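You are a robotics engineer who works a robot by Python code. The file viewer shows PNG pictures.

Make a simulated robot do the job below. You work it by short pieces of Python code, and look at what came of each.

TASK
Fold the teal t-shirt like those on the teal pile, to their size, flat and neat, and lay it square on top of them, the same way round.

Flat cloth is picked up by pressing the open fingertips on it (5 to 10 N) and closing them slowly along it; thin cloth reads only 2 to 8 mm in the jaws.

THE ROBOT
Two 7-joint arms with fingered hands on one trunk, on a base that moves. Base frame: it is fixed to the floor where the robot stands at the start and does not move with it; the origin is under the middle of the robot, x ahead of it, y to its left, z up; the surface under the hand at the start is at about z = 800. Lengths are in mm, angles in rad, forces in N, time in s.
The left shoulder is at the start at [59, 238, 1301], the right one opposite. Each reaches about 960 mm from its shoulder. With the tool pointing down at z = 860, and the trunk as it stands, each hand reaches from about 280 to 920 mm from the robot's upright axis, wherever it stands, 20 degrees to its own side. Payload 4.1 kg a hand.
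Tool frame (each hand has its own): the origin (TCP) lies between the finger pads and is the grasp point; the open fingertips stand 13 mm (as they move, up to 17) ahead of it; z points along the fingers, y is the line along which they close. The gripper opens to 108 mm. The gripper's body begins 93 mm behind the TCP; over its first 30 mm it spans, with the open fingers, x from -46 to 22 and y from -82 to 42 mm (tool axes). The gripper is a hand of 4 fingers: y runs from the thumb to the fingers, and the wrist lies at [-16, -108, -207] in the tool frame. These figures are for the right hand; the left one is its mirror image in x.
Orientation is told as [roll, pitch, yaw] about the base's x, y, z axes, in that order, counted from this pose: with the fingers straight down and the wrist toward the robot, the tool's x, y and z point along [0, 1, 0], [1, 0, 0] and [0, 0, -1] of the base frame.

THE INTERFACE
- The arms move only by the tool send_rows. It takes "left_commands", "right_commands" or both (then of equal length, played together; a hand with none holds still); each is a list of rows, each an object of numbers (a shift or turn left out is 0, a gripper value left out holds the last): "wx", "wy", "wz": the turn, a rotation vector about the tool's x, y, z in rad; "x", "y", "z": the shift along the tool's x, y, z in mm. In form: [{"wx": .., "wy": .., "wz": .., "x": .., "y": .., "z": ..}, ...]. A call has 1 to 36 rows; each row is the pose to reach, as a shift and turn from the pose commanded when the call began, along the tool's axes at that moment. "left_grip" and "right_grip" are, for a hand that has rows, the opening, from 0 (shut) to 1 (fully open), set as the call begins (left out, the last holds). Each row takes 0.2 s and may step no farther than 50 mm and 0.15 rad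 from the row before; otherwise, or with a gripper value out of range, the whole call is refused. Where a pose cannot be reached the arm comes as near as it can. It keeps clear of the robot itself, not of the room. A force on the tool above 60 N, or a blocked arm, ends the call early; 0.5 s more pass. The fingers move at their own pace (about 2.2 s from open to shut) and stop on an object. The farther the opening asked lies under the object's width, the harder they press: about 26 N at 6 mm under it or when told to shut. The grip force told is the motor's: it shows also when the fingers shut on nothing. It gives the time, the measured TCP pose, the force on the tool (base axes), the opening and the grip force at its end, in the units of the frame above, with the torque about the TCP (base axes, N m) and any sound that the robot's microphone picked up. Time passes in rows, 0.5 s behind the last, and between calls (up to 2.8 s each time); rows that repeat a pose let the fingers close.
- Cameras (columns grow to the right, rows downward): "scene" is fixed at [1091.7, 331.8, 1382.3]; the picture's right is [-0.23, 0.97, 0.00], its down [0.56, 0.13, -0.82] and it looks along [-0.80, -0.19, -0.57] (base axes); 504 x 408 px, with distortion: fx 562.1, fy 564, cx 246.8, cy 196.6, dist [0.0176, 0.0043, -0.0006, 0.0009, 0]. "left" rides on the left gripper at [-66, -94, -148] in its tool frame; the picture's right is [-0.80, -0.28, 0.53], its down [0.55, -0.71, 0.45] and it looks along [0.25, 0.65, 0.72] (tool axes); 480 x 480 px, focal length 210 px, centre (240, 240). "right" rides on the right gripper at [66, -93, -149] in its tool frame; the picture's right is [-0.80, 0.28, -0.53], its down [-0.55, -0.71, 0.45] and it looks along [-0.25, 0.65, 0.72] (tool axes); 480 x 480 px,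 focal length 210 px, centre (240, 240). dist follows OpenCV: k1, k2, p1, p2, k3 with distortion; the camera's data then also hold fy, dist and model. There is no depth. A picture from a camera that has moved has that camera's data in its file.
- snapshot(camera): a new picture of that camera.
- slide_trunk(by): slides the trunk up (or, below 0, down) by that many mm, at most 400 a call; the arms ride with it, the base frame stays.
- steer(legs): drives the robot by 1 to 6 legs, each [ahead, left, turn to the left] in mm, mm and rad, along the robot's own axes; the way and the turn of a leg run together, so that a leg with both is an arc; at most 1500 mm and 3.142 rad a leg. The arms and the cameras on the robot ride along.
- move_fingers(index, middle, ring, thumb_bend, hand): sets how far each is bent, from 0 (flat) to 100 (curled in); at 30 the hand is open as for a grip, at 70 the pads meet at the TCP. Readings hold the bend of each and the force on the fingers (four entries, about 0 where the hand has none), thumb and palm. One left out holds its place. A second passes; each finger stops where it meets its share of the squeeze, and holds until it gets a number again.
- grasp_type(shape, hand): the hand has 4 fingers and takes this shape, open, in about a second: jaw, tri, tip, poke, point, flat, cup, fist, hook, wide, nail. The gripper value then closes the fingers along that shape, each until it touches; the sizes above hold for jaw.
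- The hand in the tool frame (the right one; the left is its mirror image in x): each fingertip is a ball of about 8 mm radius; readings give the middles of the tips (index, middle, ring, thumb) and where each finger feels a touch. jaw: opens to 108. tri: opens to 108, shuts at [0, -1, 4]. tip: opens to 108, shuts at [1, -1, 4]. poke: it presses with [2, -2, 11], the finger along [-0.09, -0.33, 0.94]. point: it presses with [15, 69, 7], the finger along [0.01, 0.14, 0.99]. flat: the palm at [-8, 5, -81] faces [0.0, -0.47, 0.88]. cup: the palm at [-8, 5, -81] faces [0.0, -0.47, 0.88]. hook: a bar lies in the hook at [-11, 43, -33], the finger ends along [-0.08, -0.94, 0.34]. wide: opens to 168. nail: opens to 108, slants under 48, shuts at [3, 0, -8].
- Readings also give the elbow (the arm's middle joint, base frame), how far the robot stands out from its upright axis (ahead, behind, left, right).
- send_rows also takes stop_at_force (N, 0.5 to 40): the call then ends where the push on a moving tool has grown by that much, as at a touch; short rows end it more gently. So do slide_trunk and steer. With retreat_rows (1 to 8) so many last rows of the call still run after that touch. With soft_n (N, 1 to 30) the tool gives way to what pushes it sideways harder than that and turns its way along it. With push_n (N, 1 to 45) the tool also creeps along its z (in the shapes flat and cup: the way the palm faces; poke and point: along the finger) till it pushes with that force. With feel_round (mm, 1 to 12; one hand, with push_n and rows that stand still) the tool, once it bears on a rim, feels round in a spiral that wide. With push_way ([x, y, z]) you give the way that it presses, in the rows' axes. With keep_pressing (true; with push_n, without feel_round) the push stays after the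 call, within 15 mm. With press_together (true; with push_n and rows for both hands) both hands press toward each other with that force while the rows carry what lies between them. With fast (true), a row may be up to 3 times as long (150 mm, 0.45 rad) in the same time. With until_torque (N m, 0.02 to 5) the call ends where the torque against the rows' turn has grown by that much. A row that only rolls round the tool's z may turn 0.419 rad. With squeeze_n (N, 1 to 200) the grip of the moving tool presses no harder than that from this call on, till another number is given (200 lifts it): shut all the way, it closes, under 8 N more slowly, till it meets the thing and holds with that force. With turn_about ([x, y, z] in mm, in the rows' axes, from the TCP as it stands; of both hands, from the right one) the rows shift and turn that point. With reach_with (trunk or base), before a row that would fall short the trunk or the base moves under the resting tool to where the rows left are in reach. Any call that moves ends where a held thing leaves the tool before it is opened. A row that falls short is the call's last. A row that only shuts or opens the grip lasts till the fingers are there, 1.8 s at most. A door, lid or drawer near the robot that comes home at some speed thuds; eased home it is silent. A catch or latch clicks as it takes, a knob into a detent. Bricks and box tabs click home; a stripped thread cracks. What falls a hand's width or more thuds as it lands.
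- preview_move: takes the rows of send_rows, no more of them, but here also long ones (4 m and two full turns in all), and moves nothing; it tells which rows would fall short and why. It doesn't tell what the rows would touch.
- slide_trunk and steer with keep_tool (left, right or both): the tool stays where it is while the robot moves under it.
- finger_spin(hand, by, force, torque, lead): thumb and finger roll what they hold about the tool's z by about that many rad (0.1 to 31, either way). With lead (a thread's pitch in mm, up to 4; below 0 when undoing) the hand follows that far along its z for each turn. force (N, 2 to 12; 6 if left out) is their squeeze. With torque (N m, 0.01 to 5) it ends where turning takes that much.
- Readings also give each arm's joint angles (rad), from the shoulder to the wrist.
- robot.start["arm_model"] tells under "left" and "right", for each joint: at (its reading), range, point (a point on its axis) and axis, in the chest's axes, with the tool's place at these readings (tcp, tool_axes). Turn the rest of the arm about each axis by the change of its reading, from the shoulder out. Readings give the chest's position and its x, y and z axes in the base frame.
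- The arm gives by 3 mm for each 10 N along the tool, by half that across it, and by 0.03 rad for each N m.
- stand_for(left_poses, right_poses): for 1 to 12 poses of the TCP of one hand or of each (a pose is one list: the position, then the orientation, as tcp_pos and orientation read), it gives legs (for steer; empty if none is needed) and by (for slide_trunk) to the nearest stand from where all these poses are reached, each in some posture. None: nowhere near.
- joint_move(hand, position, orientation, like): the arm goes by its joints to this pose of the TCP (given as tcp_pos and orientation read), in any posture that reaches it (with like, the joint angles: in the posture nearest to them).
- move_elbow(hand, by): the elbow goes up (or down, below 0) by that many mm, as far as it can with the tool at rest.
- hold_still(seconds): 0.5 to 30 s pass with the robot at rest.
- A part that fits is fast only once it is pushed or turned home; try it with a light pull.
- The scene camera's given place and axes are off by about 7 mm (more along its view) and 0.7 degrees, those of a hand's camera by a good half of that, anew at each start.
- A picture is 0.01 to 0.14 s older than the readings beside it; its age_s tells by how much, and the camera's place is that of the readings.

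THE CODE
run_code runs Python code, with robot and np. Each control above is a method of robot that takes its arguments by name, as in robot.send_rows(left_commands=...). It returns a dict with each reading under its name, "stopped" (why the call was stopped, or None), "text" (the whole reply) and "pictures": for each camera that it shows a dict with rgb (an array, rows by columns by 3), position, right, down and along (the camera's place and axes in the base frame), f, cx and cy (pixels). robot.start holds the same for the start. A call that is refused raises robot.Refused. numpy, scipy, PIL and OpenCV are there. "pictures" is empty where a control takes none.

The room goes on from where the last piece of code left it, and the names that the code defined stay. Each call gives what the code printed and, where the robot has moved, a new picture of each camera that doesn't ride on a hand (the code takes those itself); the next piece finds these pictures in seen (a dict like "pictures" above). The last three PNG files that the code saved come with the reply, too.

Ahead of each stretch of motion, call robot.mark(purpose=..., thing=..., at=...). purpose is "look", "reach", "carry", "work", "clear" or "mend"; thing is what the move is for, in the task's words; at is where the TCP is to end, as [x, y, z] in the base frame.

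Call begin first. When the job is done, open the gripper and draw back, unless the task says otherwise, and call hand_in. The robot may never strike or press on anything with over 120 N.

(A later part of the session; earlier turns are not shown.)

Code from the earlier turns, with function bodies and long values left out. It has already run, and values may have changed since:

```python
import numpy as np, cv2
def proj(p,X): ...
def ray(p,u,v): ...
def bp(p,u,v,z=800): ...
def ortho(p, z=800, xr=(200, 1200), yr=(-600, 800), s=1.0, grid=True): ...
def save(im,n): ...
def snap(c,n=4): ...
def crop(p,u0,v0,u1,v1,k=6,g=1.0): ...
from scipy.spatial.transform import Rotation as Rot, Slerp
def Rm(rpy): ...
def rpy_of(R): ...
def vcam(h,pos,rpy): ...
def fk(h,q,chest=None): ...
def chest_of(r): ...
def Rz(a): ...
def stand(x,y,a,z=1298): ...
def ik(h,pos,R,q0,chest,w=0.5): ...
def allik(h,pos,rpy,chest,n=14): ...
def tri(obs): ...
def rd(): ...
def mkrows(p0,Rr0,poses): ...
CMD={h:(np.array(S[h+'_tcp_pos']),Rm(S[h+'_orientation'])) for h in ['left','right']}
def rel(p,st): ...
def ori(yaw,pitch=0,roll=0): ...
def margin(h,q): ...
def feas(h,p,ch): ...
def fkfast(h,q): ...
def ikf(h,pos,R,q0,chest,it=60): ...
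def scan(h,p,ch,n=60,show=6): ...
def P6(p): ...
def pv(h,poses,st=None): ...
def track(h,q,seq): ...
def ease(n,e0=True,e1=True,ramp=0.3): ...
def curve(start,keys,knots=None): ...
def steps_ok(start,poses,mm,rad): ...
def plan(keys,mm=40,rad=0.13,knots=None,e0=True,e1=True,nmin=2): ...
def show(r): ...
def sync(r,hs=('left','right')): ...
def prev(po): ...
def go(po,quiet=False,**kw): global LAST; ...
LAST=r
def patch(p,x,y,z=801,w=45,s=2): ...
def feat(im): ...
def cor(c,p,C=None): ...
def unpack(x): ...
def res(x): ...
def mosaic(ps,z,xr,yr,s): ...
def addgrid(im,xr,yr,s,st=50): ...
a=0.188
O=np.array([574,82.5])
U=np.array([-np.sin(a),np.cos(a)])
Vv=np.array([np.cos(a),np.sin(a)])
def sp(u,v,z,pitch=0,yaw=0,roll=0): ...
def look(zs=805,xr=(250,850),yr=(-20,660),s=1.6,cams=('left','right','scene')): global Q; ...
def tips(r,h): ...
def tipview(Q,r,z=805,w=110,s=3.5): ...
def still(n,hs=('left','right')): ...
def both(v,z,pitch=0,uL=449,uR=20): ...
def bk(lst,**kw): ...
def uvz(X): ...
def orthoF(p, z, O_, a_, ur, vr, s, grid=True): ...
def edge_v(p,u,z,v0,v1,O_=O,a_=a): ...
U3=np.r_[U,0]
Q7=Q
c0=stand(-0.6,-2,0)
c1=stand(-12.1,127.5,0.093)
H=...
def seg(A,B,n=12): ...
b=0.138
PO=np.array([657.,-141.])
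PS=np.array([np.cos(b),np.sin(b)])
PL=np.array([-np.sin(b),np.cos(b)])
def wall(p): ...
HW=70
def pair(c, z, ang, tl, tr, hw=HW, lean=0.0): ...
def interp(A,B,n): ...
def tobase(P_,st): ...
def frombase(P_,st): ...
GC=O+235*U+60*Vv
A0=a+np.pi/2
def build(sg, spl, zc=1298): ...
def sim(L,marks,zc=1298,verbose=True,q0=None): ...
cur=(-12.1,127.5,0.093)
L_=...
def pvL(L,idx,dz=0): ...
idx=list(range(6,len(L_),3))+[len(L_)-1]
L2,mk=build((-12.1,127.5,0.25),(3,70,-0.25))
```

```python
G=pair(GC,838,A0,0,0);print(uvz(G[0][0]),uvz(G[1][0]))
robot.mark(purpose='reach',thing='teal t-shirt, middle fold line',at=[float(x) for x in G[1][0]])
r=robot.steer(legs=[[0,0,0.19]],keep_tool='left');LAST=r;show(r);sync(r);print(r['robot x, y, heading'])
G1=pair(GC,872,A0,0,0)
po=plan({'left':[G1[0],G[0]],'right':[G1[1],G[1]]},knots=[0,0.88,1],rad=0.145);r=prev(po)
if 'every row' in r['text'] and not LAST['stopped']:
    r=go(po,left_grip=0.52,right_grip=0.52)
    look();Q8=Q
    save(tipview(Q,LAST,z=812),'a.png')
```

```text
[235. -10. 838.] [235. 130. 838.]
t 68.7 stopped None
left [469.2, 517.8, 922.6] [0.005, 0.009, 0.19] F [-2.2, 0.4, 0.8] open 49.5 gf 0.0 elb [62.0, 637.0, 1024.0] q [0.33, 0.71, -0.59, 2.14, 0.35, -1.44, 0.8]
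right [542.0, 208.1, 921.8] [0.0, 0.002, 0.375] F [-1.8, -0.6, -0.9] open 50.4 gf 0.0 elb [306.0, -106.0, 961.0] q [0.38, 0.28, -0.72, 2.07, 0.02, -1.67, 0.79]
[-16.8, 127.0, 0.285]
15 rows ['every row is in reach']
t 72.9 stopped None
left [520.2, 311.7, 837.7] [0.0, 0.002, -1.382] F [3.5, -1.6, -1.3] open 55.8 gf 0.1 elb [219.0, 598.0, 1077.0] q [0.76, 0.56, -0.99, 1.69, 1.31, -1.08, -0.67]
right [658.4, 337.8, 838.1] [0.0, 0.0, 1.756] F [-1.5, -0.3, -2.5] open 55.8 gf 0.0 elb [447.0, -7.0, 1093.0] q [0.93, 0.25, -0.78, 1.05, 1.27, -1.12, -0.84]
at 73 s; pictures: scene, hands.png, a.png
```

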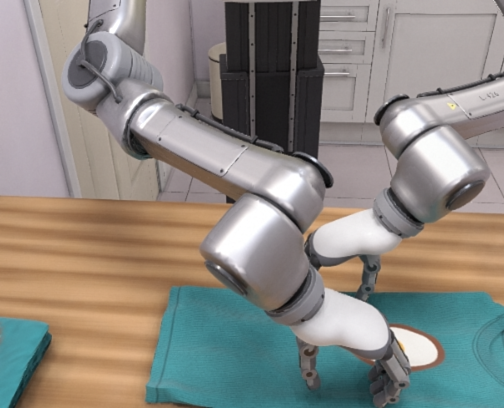

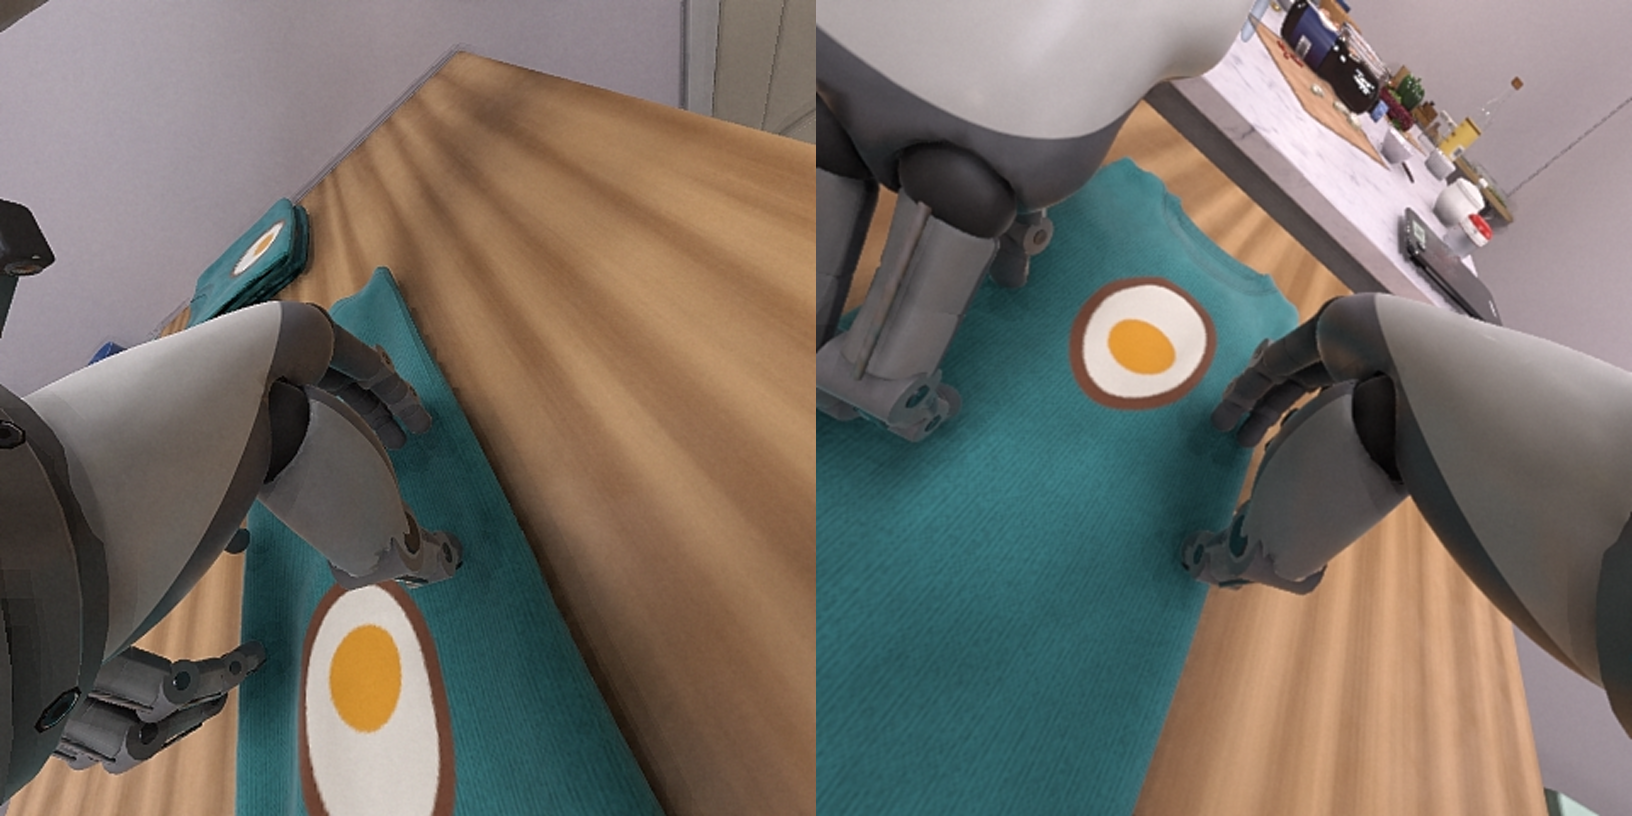

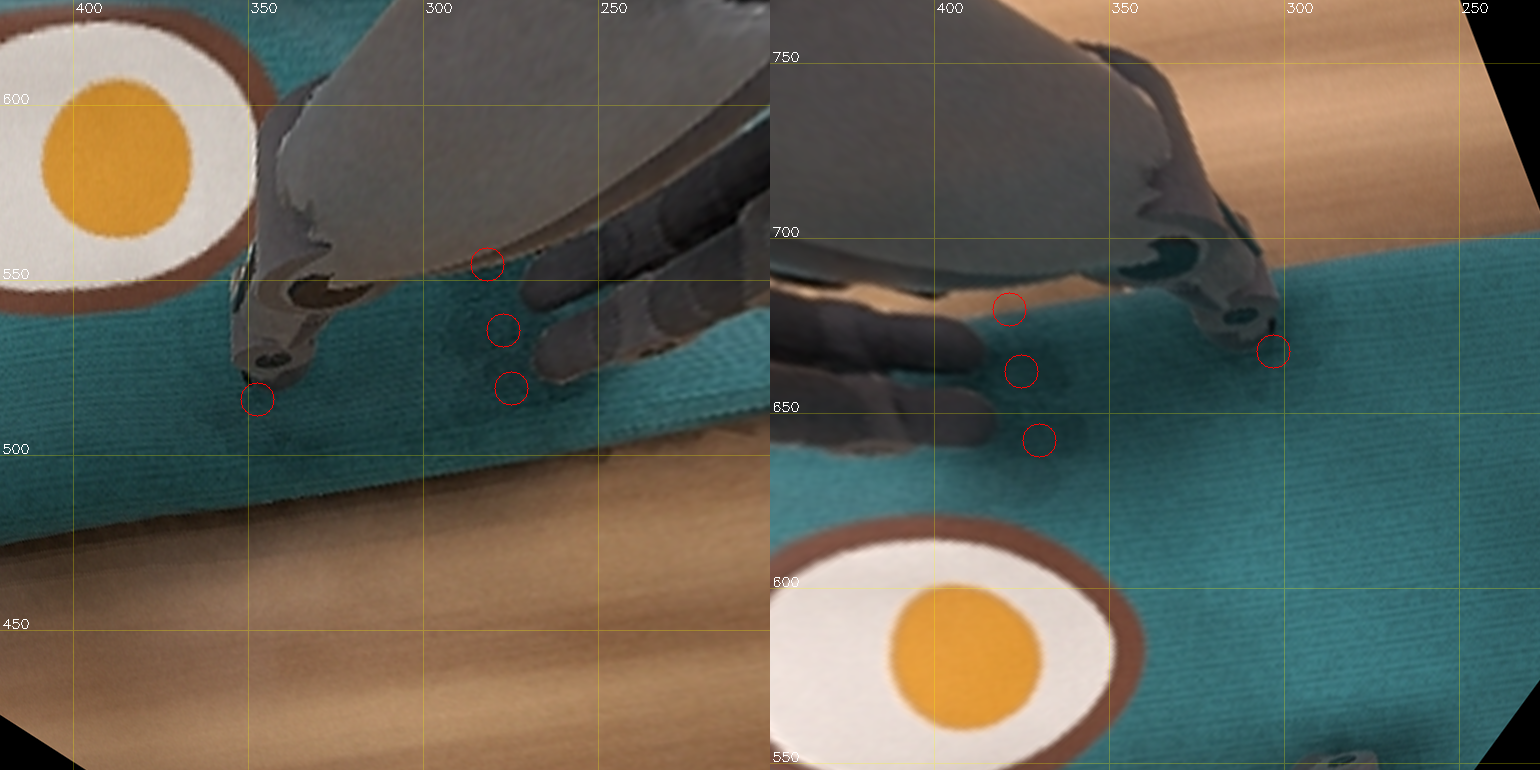

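```python
X,e=tri([(Q7['left'],240+155/8-.5,215+686/8-.5),(Q8['right'],(1168-816)/1.7,194/1.7)]);print('near tip',uvz(X),e)
save(crop(Q8['right'],160,80,300,250,7,0.8),'a.png')
save(orthoF(Q8['right'],810,O,a,(150,540),(-100,220),2.6),'b.png')
save(orthoF(Q7['left'],810,O,a,(150,540),(-100,220),2.6),'c.png')
```

```text
near tip [485.8   7.  806.7] [[2.3, 1.6], [2.4, -0.1]]
at 73 s; pictures: a.png, b.png, c.png
```

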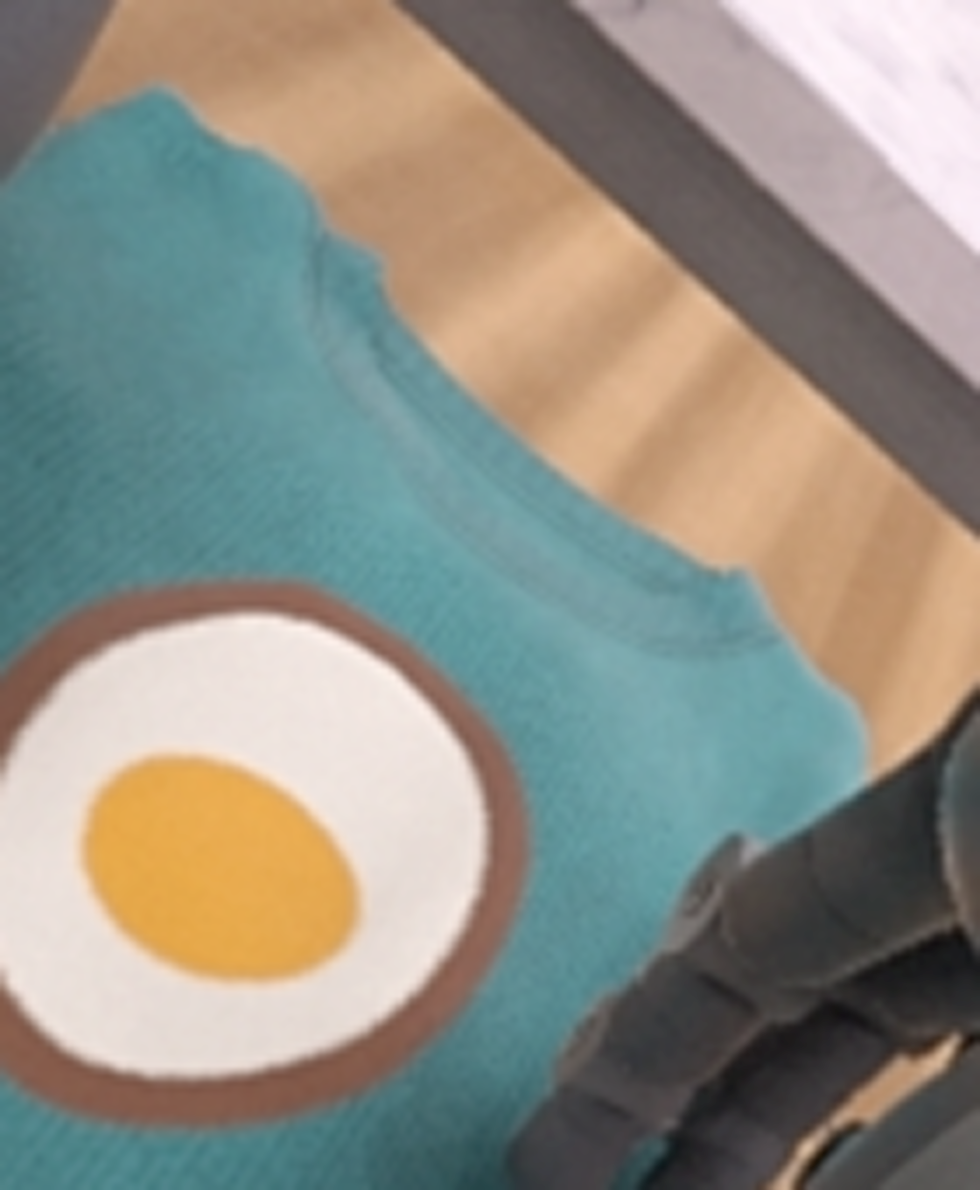

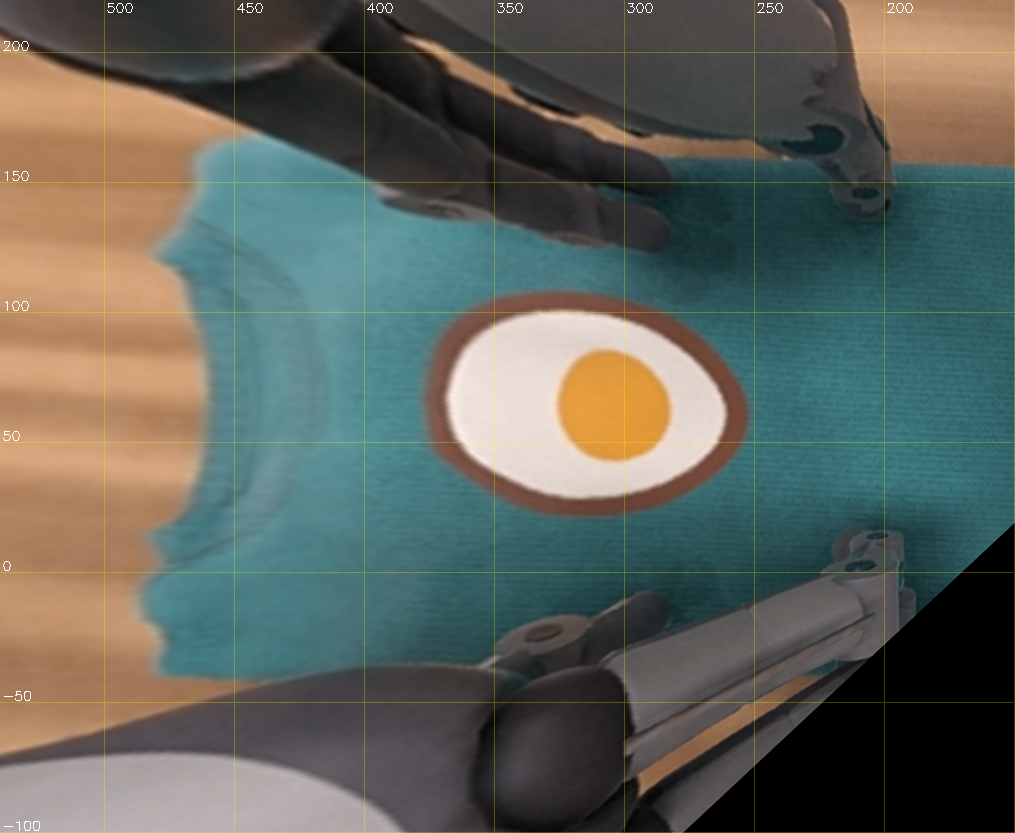

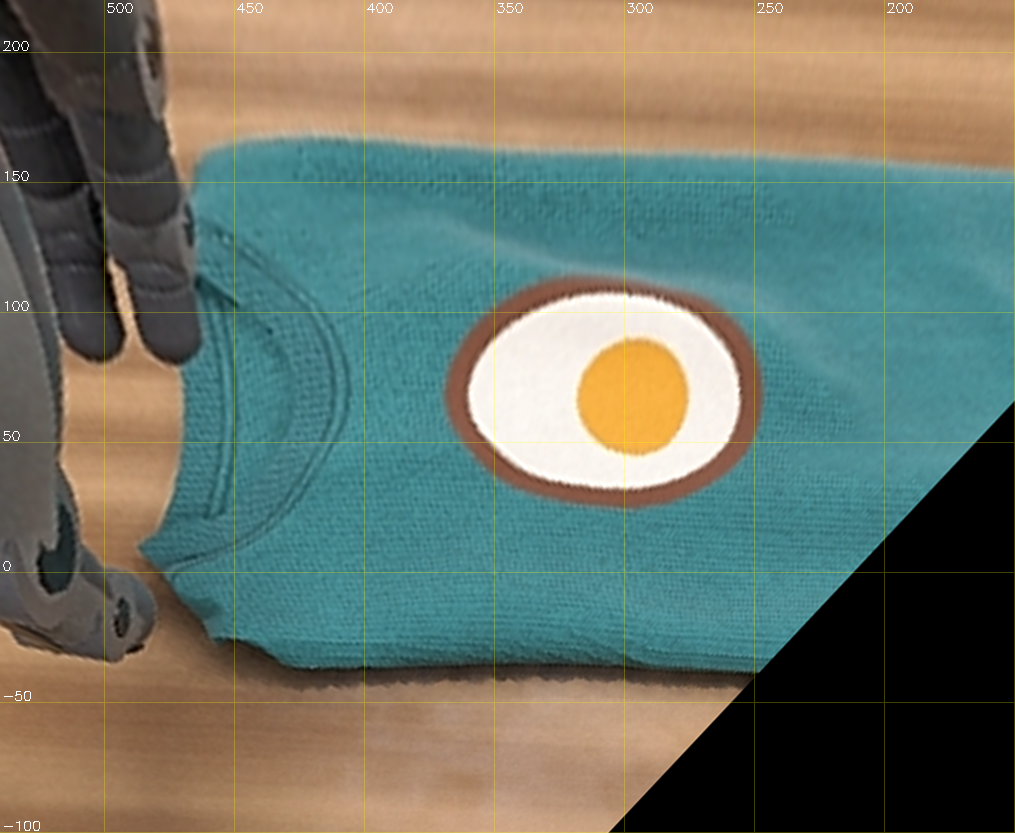

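```python
po={}
for h,du in [('left',1.5),('right',-1.5)]:
    p,R=CMD[h];po[h]=[(p+du*s*U3+[0,0,-dz],R) for s,dz in [(0.5,7),(1,14),(1,18),(1,20)]];po[h]+=[po[h][-1]]*6
r=go(po,push_n=7.5)
print([l for l in r['text'].split('\n') if 'mean' in l or 'tips' in l])
```

```text
t 75.1 stopped None
left [520.0, 312.6, 815.8] [0.004, -0.003, -1.384] F [2.7, 0.9, 6.7] open 55.8 gf 0.0 elb [217.0, 591.0, 1068.0] q [0.74, 0.54, -1.0, 1.64, 1.32, -1.05, -0.72]
right [658.6, 337.1, 815.8] [-0.005, -0.004, 1.756] F [-1.5, -3.2, 7.0] open 55.8 gf 0.0 elb [442.0, 4.0, 1089.0] q [0.92, 0.22, -0.78, 0.96, 1.28, -1.09, -0.91]
['left_mean force: [2.31, 0.74, 9.32]', 'left_fingertips: [[-9.3, 34.8, 3.8], [10.2, 34.9, 3.7], [28.1, 35.8, -0.2], [2.5, -36.0, 3.1]]', 'right_mean force: [-1.5, -3.12, 9.99]', 'right_fingertips: [[9.4, 36.3, 3.0], [-10.3, 36.0, 4.4], [-28.3, 36.1, 0.2], [-2.7, -35.7, 2.6]]']
at 75 s; pictures: scene
```

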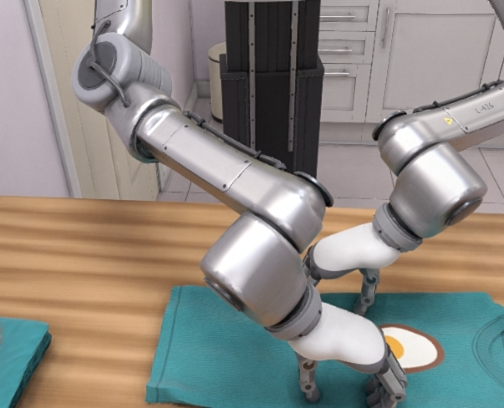

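```python
po={h:[(CMD[h][0]+d*CMD[h][1][:,1]*[1,1,0],CMD[h][1]) for d in (0.5,1,2,3,4,4.5,5,5,5,5,5)] for h in CMD}
robot.mark(purpose='work',thing='teal t-shirt, pinch the middle fold line',at=[float(x) for x in CMD['right'][0]])
r=go(po,push_n=7.5,left_grip=0,right_grip=0,squeeze_n=7.5)
print([l for l in r['text'].split('\n') if 'mean' in l or 'tips' in l],uvz(r['left_tcp_pos']),uvz(r['right_tcp_pos']))
look()
save(np.hstack([crop(Q['left'],210,230,330,350,6,0.7),crop(Q['right'],150,230,270,350,6,0.7)]),'a.png')
```

```text
t 77.8 stopped None
left [521.9, 307.0, 816.7] [0.005, 0.0, -1.382] F [3.8, -1.7, 8.0] open 0.0 gf 7.0 elb [220.0, 587.0, 1068.0] q [0.75, 0.53, -1.0, 1.63, 1.3, -1.05, -0.71]
right [657.0, 343.4, 816.6] [-0.005, -0.002, 1.756] F [-2.9, -1.1, 7.0] open 4.1 gf 5.1 elb [441.0, 9.0, 1091.0] q [0.93, 0.2, -0.78, 0.95, 1.28, -1.09, -0.91]
['left_mean force: [3.87, -0.52, 7.95]', 'left_fingertips: [[-9.6, 3.7, 5.6], [9.1, 5.4, 5.6], [28.1, 1.4, 1.2], [0.9, -18.0, 5.2]]', 'right_mean force: [-2.49, -2.03, 8.18]', 'right_fingertips: [[8.6, 6.1, 3.8], [-9.9, 3.9, 4.8], [-27.6, 0.5, 0.5], [-0.2, -18.9, 4.0]]'] [230.3  -9.2 816.7] [240.8 130.3 816.6]
at 80 s; pictures: scene, hands.png, a.png
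```

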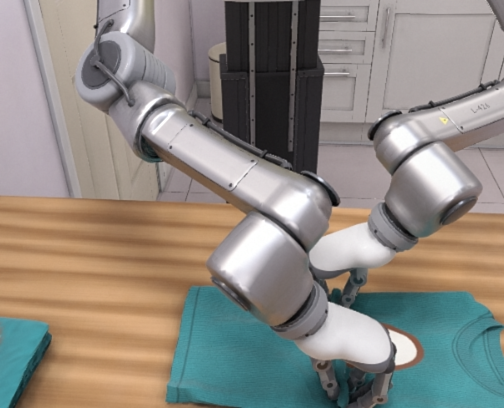

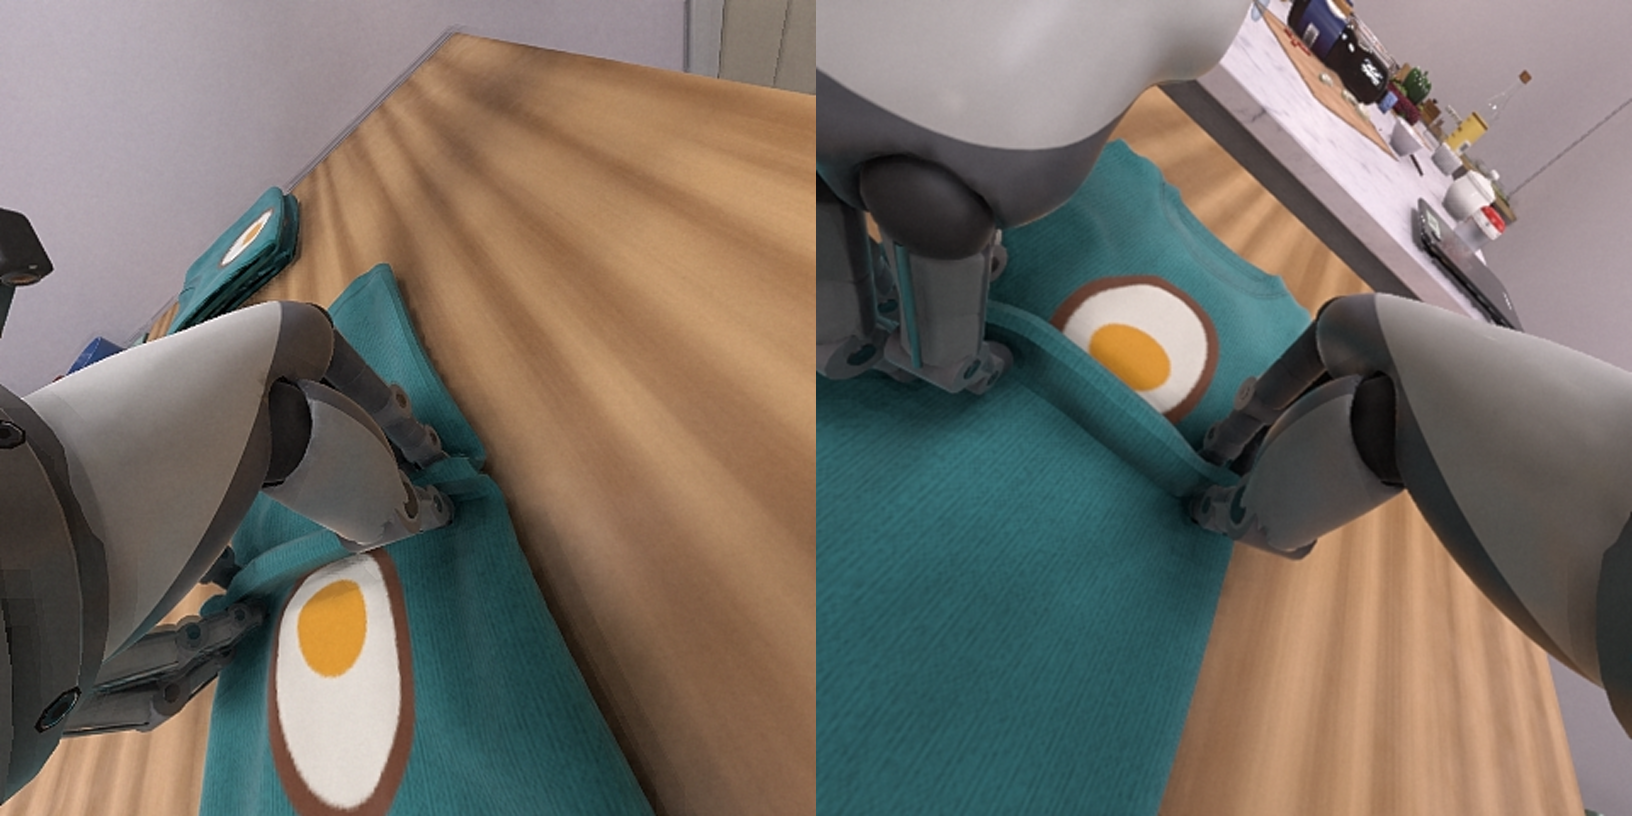

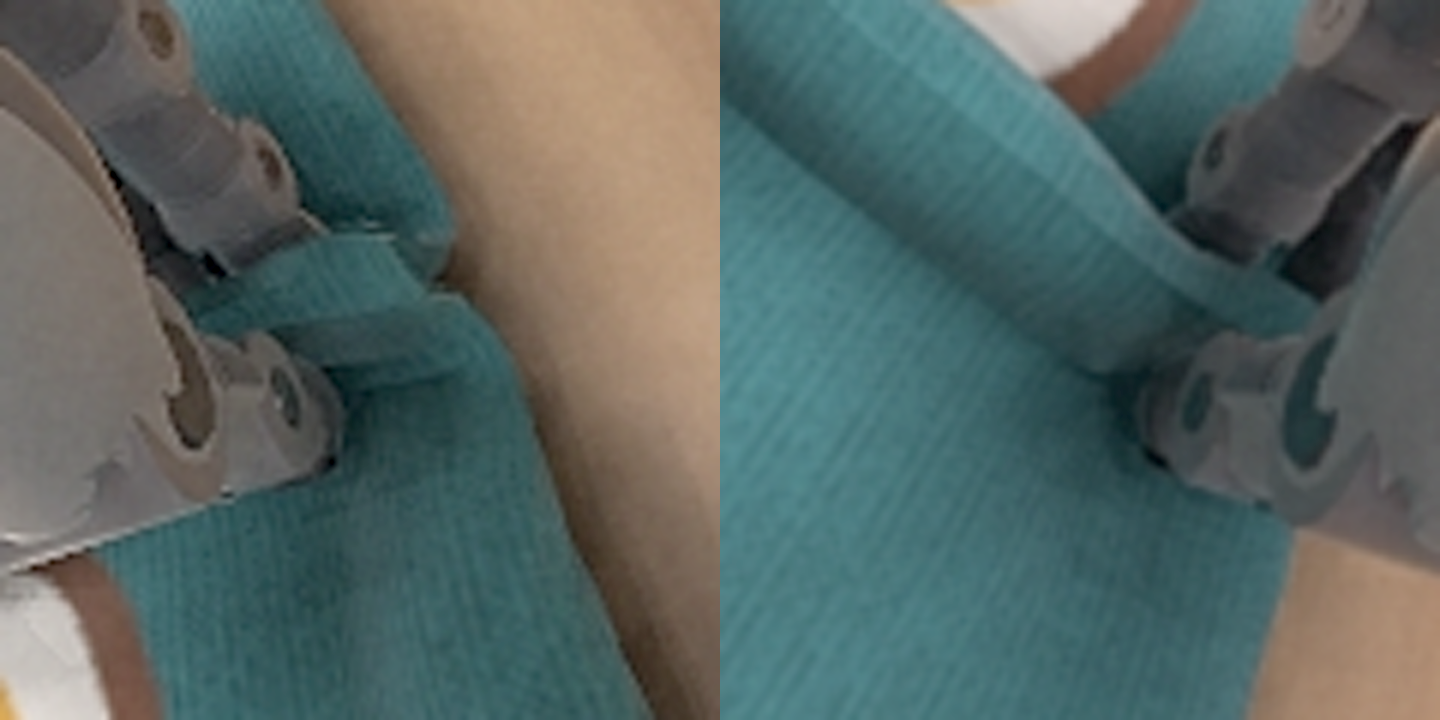

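```python
PIN=np.array([0,-5.5,4.])
def pairp(c,z,ang,tl,tr,hw=70,lean=0.0):
    return tuple((p-R@PIN,R) for p,R in pair(c,z,ang,tl,tr,hw,lean))
GC2=O+235.4*U+60.5*Vv;A1=A0-0.012
for h in CMD: CMD[h]=(CMD[h][0]-[0,0,2.7],CMD[h][1])
G=pairp(GC2,885,A1,0,0)
po=plan({'left':[G[0]],'right':[G[1]]},mm=14);prev(po)
robot.mark(purpose='work',thing='teal t-shirt, fold in half by lifting its middle',at=[float(x) for x in pairp(GC2,1085,A1,0,0)[1][0]])
r=go(po,squeeze_n=15)
print([l for l in r['text'].split('\n') if 'tips' in l])
look()
```

```text
7 rows ['every row is in reach']
t 82.3 stopped None
left [521.2, 308.6, 887.0] [-0.007, 0.002, -1.393] F [4.7, -0.9, -1.8] open 0.0 gf 14.5 elb [229.0, 607.0, 1096.0] q [0.81, 0.59, -0.96, 1.77, 1.36, -1.15, -0.6]
right [658.2, 340.5, 887.8] [0.005, 0.002, 1.745] F [-2.5, -2.2, -2.4] open 0.0 gf 15.2 elb [456.0, -17.0, 1104.0] q [0.95, 0.29, -0.75, 1.18, 1.25, -1.2, -0.73]
['left_fingertips: [[-9.8, 4.6, 4.8], [10.1, 6.1, 3.8], [27.3, 2.0, 0.7], [-0.4, -14.9, 3.7]]', 'right_fingertips: [[12.6, 0.0, 3.0], [-8.6, 5.4, 4.8], [-27.9, 1.1, 0.8], [-0.2, -16.0, 4.5]]']
at 85 s; pictures: scene, hands.png
```

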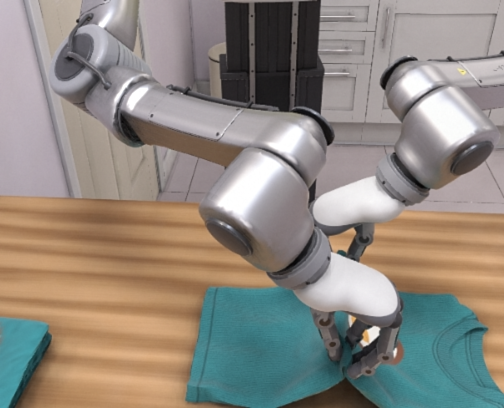

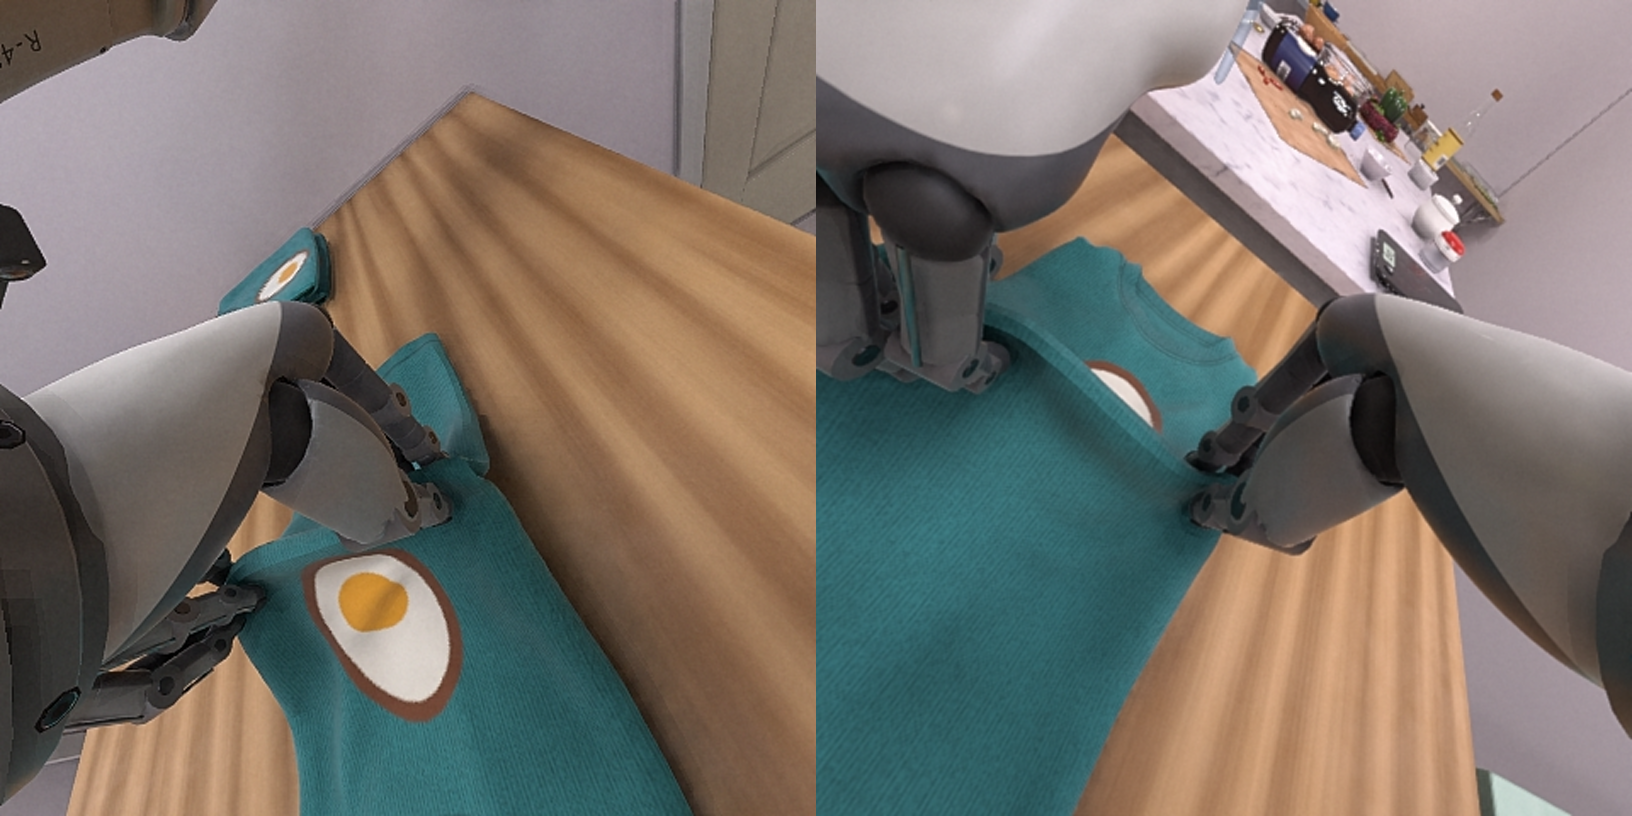

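```python
G=pairp(GC2,1062,A1,0,0.0)
po=plan({'left':[G[0]],'right':[G[1]]},mm=18);r=prev(po)
if 'every row' in r['text']:
    r=go(po)
    print([l for l in r['text'].split('\n') if 'tips' in l])
    look()
    save(cv2.resize(Q['scene']['rgb'],None,fx=2.4,fy=2.4,interpolation=cv2.INTER_CUBIC),'s.png')
```

```text
12 rows ['every row is in reach']
t 91.0 stopped None
left [521.6, 308.5, 1063.3] [-0.009, 0.002, -1.393] F [4.1, -0.2, -2.4] open 0.0 gf 14.6 elb [263.0, 632.0, 1181.0] q [1.02, 0.69, -0.8, 1.95, 1.55, -1.33, -0.38]
right [658.3, 340.9, 1064.1] [0.007, 0.002, 1.745] F [-2.9, -1.4, -2.8] open 0.0 gf 15.2 elb [493.0, -29.0, 1172.9] q [1.11, 0.39, -0.64, 1.4, 1.34, -1.43, -0.49]
['left_fingertips: [[-9.8, 4.6, 4.8], [10.1, 6.1, 3.8], [27.3, 2.0, 0.7], [-0.4, -14.9, 3.7]]', 'right_fingertips: [[12.6, 0.0, 3.0], [-8.6, 5.4, 4.8], [-27.9, 1.1, 0.8], [-0.2, -16.0, 4.5]]']
at 92 s; pictures: scene, hands.png, s.png
```

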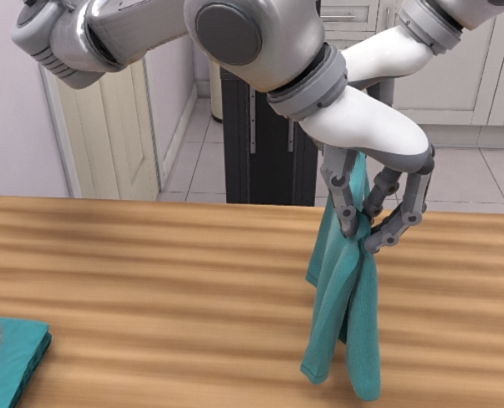

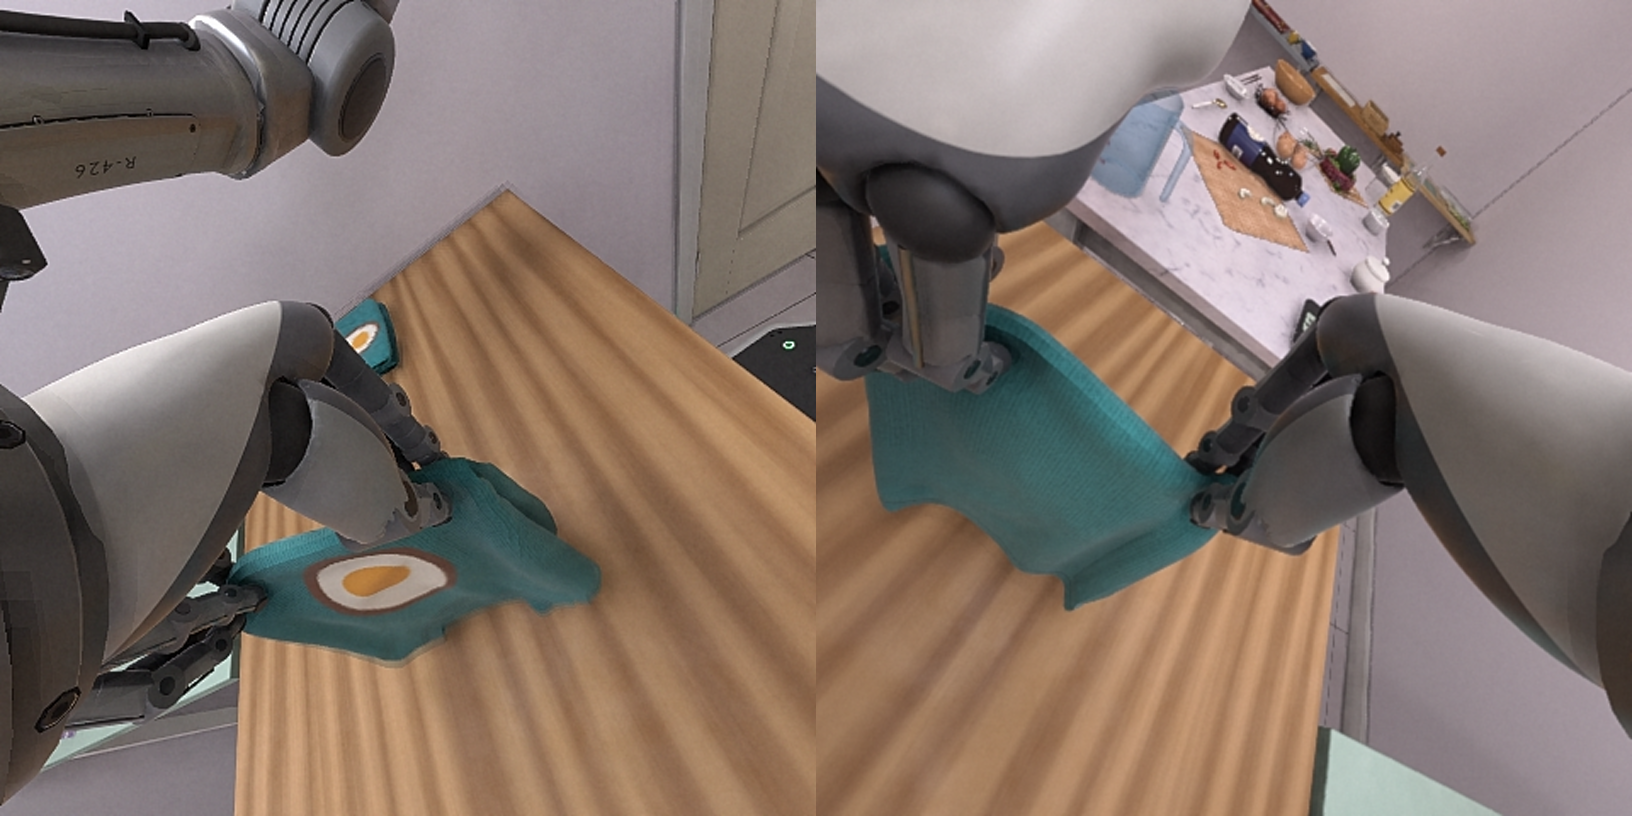

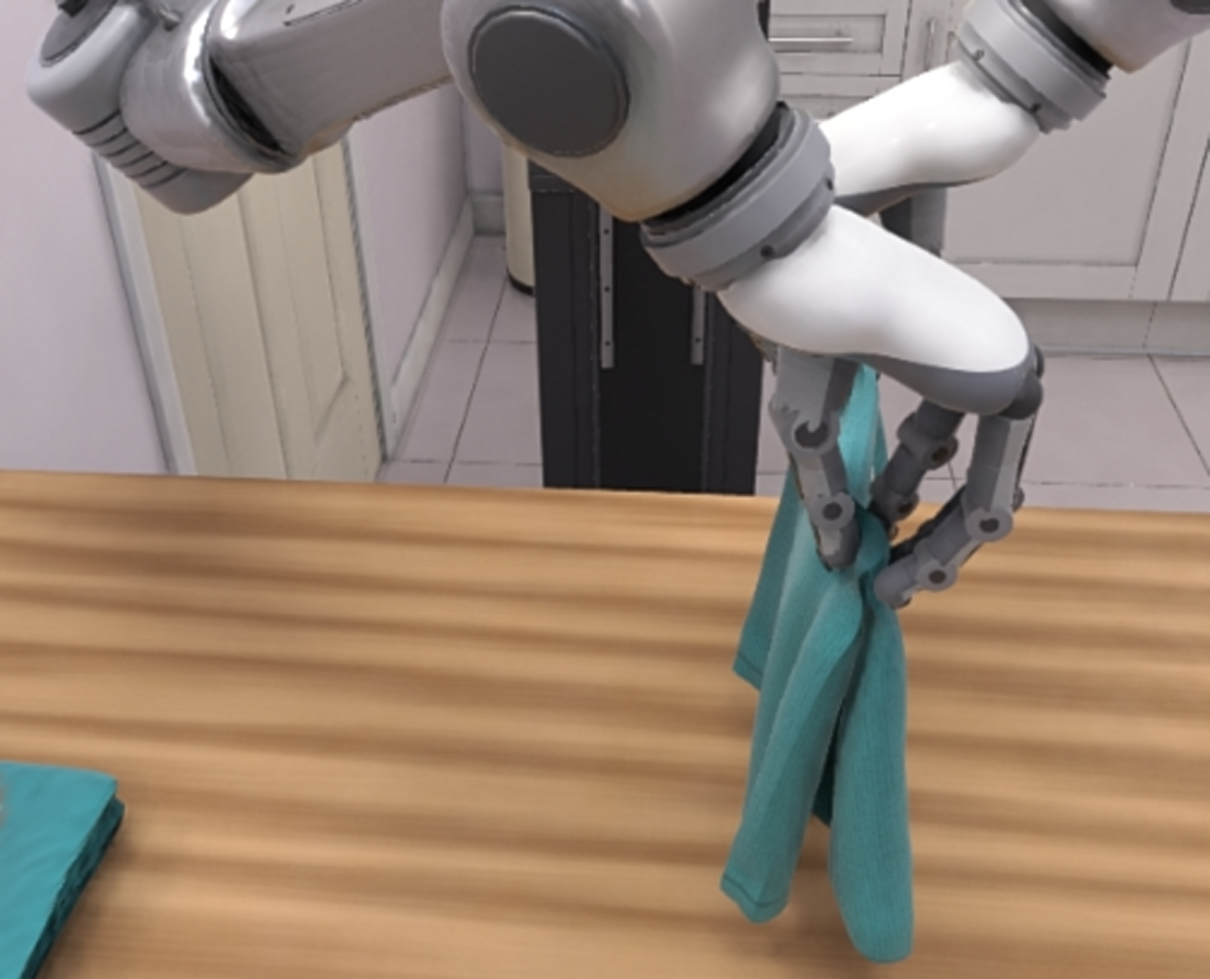

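```python
Q9=Q
save(crop(Q['left'],400,140,480,260,9,0.6),'a.png')
sc=Q['scene']
for nm,(u_,v_) in {'hem far':(722,885),'hem far2':(765,922),'hem near':(734,667),'collar far':(885,962),'inner':(828,826)}.items():
    print(nm,[uvz(bp(sc,u_/2.4,v_/2.4,z)).tolist() for z in (830,845,860)])
for nm,(u_,v_) in {'hem near':(885,510),'hem mid':(1020,570),'hem far':(1068,610)}.items():
    print(nm,[uvz(bp(Q['right'],(u_-816)/1.7,v_/1.7,z)).tolist() for z in (830,845,860)])
for nm,(u_,v_) in {'col near':(598,590),'tip near':(543,613),'tip far':(440,640),'col far':(400,664)}.items():
    print(nm,[uvz(bp(Q['left'],u_/1.7,v_/1.7,z)).tolist() for z in (820,835,850)])
st=LAST['robot x, y, heading']
for z in (150,250,350):
    print(z,[ (Rz(-st[2])@(bp(Q['left'],u_/1.7,v_/1.7,z)-[st[0],st[1],0])).round()[:2].tolist() for u_,v_ in [(722,355),(767,325),(815,320)]])
```

```text
hem far [[185.8, 111.3, 830.0], [184.7, 123.4, 845.0], [183.7, 135.5, 860.0]]
hem far2 [[205.9, 132.8, 830.0], [204.3, 144.3, 845.0], [202.6, 155.8, 860.0]]
hem near [[199.5, -49.2, 830.0], [198.1, -32.7, 845.0], [196.6, -16.3, 860.0]]
collar far [[261.1, 153.6, 830.0], [258.0, 164.5, 845.0], [254.8, 175.5, 860.0]]
inner [[242.9, 71.8, 830.0], [240.3, 84.9, 845.0], [237.7, 98.1, 860.0]]
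hem near [[199.5, -29.7, 830.0], [197.6, -25.8, 845.0], [195.6, -21.9, 860.0]]
hem mid [[199.3, 81.9, 830.0], [197.3, 81.4, 845.0], [195.3, 80.9, 860.0]]
hem far [[186.4, 134.9, 830.0], [185.0, 132.3, 845.0], [183.5, 129.7, 860.0]]
col near [[278.6, -34.9, 820.0], [280.4, -36.1, 835.0], [282.1, -37.2, 850.0]]
tip near [[276.7, 19.3, 820.0], [278.5, 16.1, 835.0], [280.3, 12.9, 850.0]]
tip far [[259.9, 129.5, 820.0], [262.3, 122.1, 835.0], [264.8, 114.7, 850.0]]
col far [[263.5, 183.1, 820.0], [265.9, 173.7, 835.0], [268.2, 164.2, 850.0]]
150 [[-45.0, -305.0], [-170.0, -302.0], [-231.0, -244.0]]
250 [[8.0, -265.0], [-105.0, -262.0], [-160.0, -210.0]]
350 [[61.0, -225.0], [-40.0, -223.0], [-90.0, -176.0]]
at 92 s; pictures: a.png
```

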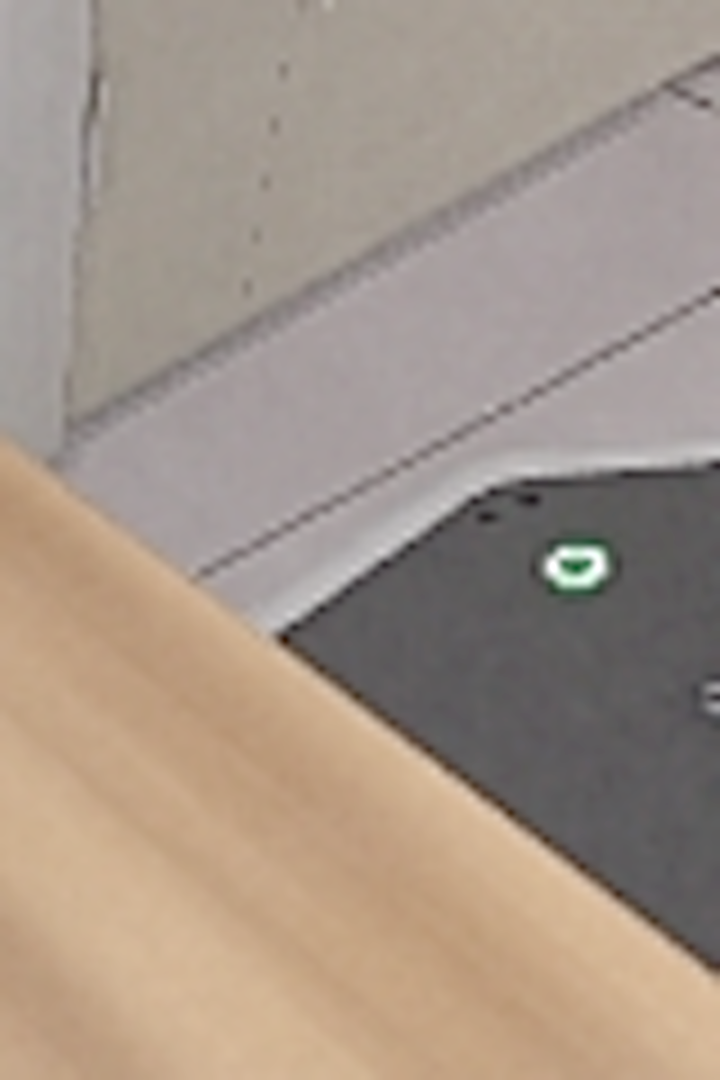

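```python
sync(LAST);sg=tuple(LAST['robot x, y, heading']);cur=sg
def build2(spl,sfar=250,sT=120):
    L=[];marks={}
    def add(prs,st): L.extend([(p[0],p[1],st) for p in prs])
    def line(A,B,n=8): return list(zip(interp(A[0],B[0],n),interp(A[1],B[1],n)))
    ang=b-spl[2]+sg[2]
    cT=frombase(tobase((np.r_[PO+sT*PS,0],np.eye(3)),spl),sg)[0][:2]
    N=22
    for s in ease(N): add([pairp((1-s)*GC2+s*cT,1060+42*min(1,2*s),A1+(ang-A1)*s,1.0*s,0.85*s)],sg)
    marks['turned']=len(L)-1
    T0=pairp(PO+sT*PS,1102,b,1.0,0.85);add([T0],spl)
    T1=pairp(PO+sfar*PS,1070,b,1.3,1.1);add(line(T0,T1),spl);marks['far']=len(L)-1
    T2=pairp(PO+130*PS,975,b,1.05,0.95);add(line(T1,T2),spl);marks['mid']=len(L)-1
    T3=pairp(PO+20*PS,860,b,0.75,0.7);add(line(T2,T3),spl);marks['down']=len(L)-1
    T4=pairp(PO-30*PS+25*PL,930,b,0.75,0.6);add(line(T3,T4,4),spl);marks['off']=len(L)-1
    return L,marks
for spl,zc in [((8,55,-0.25),1298),((8,55,-0.25),1250),((4,80,-0.28),1250)]:
    print(spl,zc);L_,mk=build2(spl);o=sim(L_,mk,zc)
L_,mk=build2((8,55,-0.25));print(mk);pvL(L_,list(range(3,len(L_),2)))
print(L_[21][0][0],L_[21][1][0])
```

```text
(8, 55, -0.25) 1298
  left turned err 0.3 [ 1.42  0.54 -1.26  1.54  1.15 -1.58 -1.48] [ 346.  554. 1289.] wall 890
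  left far err 0.0 [ 1.38  0.43 -1.42  1.13  0.85 -1.27 -1.61] [ 531.  204. 1259.] wall 518
  left mid err 0.0 [ 1.26  0.45 -1.39  1.42  0.94 -1.4  -1.46] [ 525.  229. 1216.] wall 543
  left down err 0.0 [ 1.11  0.39 -1.37  1.47  1.07 -1.39 -1.43] [ 503.  227. 1155.] wall 544
  left off err 0.0 [ 1.14  0.5  -1.32  1.81  1.11 -1.54 -1.25] [ 515.  264. 1180.] wall 580
  right turned err 0.1 [ 0.62  0.09 -0.28  1.59  0.08 -0.64  0.21] [ 361.   -5. 1004.] wall 334
  right far err 0.1 [ 0.91 -0.06 -0.14  0.78  0.1   0.12  0.07] [ 347. -197. 1082.] wall 147
  right mid err 0.0 [ 0.51  0.02 -0.27  1.29  0.01 -0.15  0.16] [ 233. -225.  977.] wall 135
  right down err 0.3 [ 0.26  0.12 -0.39  1.5   0.02 -0.34  0.2 ] [ 139. -251.  937.] wall 123
  right off err 0.3 [ 0.21  0.17 -0.44  1.86  0.   -0.74  0.26] [ 117. -265.  933.] wall 112
(8, 55, -0.25) 1250
  left turned err 0.3 [ 1.47  0.55 -1.21  1.54  1.2  -1.65 -1.5 ] [ 348.  553. 1265.] wall 889
  left far err 0.0 [ 1.43  0.46 -1.37  1.17  0.88 -1.33 -1.64] [ 535.  208. 1235.] wall 522
  left mid err 0.0 [ 1.31  0.49 -1.33  1.48  0.99 -1.48 -1.47] [ 531.  234. 1191.] wall 547
  left down err 0.0 [ 1.15  0.43 -1.32  1.55  1.11 -1.47 -1.4 ] [ 513.  234. 1128.] wall 551
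  left off err 0.0 [ 1.19  0.53 -1.25  1.86  1.18 -1.61 -1.23] [ 523.  266. 1154.] wall 580
  right turned err 0.3 [ 0.69  0.14 -0.31  1.64  0.08 -0.73  0.3 ] [388. -14. 976.] wall 322
  right far err 0.0 [ 0.92 -0.05 -0.12  0.88 -0.    0.    0.18] [ 349. -200. 1037.] wall 143
  right mid err 0.0 [ 0.54  0.05 -0.3   1.38 -0.04 -0.26  0.27] [ 240. -239.  935.] wall 120
  right down err 0.0 [ 0.29  0.17 -0.42  1.61 -0.01 -0.46  0.29] [ 144. -271.  894.] wall 102
  right off err 0.0 [ 0.28  0.23 -0.47  1.95  0.01 -0.86  0.34] [ 136. -290.  896.] wall 84
(4, 80, -0.28) 1250
  left turned err 0.3 [ 1.48  0.53 -1.21  1.49  1.2  -1.64 -1.5 ] [ 352.  545. 1267.] wall 881
  left far err 0.0 [ 1.44  0.44 -1.38  1.11  0.9  -1.33 -1.64] [ 533.  208. 1236.] wall 521
  left mid err 0.0 [ 1.32  0.46 -1.34  1.43  1.   -1.47 -1.46] [ 531.  234. 1193.] wall 547
  left down err 0.0 [ 1.17  0.4  -1.32  1.5   1.12 -1.46 -1.4 ] [ 513.  234. 1130.] wall 550
  left off err 0.0 [ 1.2   0.51 -1.25  1.81  1.18 -1.61 -1.22] [ 525.  266. 1156.] wall 580
  right turned err 0.3 [ 0.72  0.15 -0.3   1.6   0.15 -0.7   0.25] [396. -14. 984.] wall 321
  right far err 0.1 [ 0.97 -0.01 -0.19  0.81  0.15  0.04  0.12] [ 347. -195. 1052.] wall 148
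  right mid err 0.0 [ 0.57  0.08 -0.31  1.35  0.07 -0.25  0.2 ] [ 238. -229.  944.] wall 130
  right down err 0.3 [ 0.32  0.19 -0.42  1.58  0.09 -0.45  0.22] [ 142. -258.  900.] wall 115
  right off err 0.3 [ 0.31  0.24 -0.45  1.92  0.08 -0.84  0.29] [ 131. -276.  901.] wall 99
{'turned': 21, 'far': 30, 'mid': 38, 'down': 46, 'off': 50}
24 rows ['every row is in reach']
[ 686.68870293  414.86079216 1099.53311881] [ 779.39978634  309.72692946 1108.77197481]
at 92 s; pictures: scene
```

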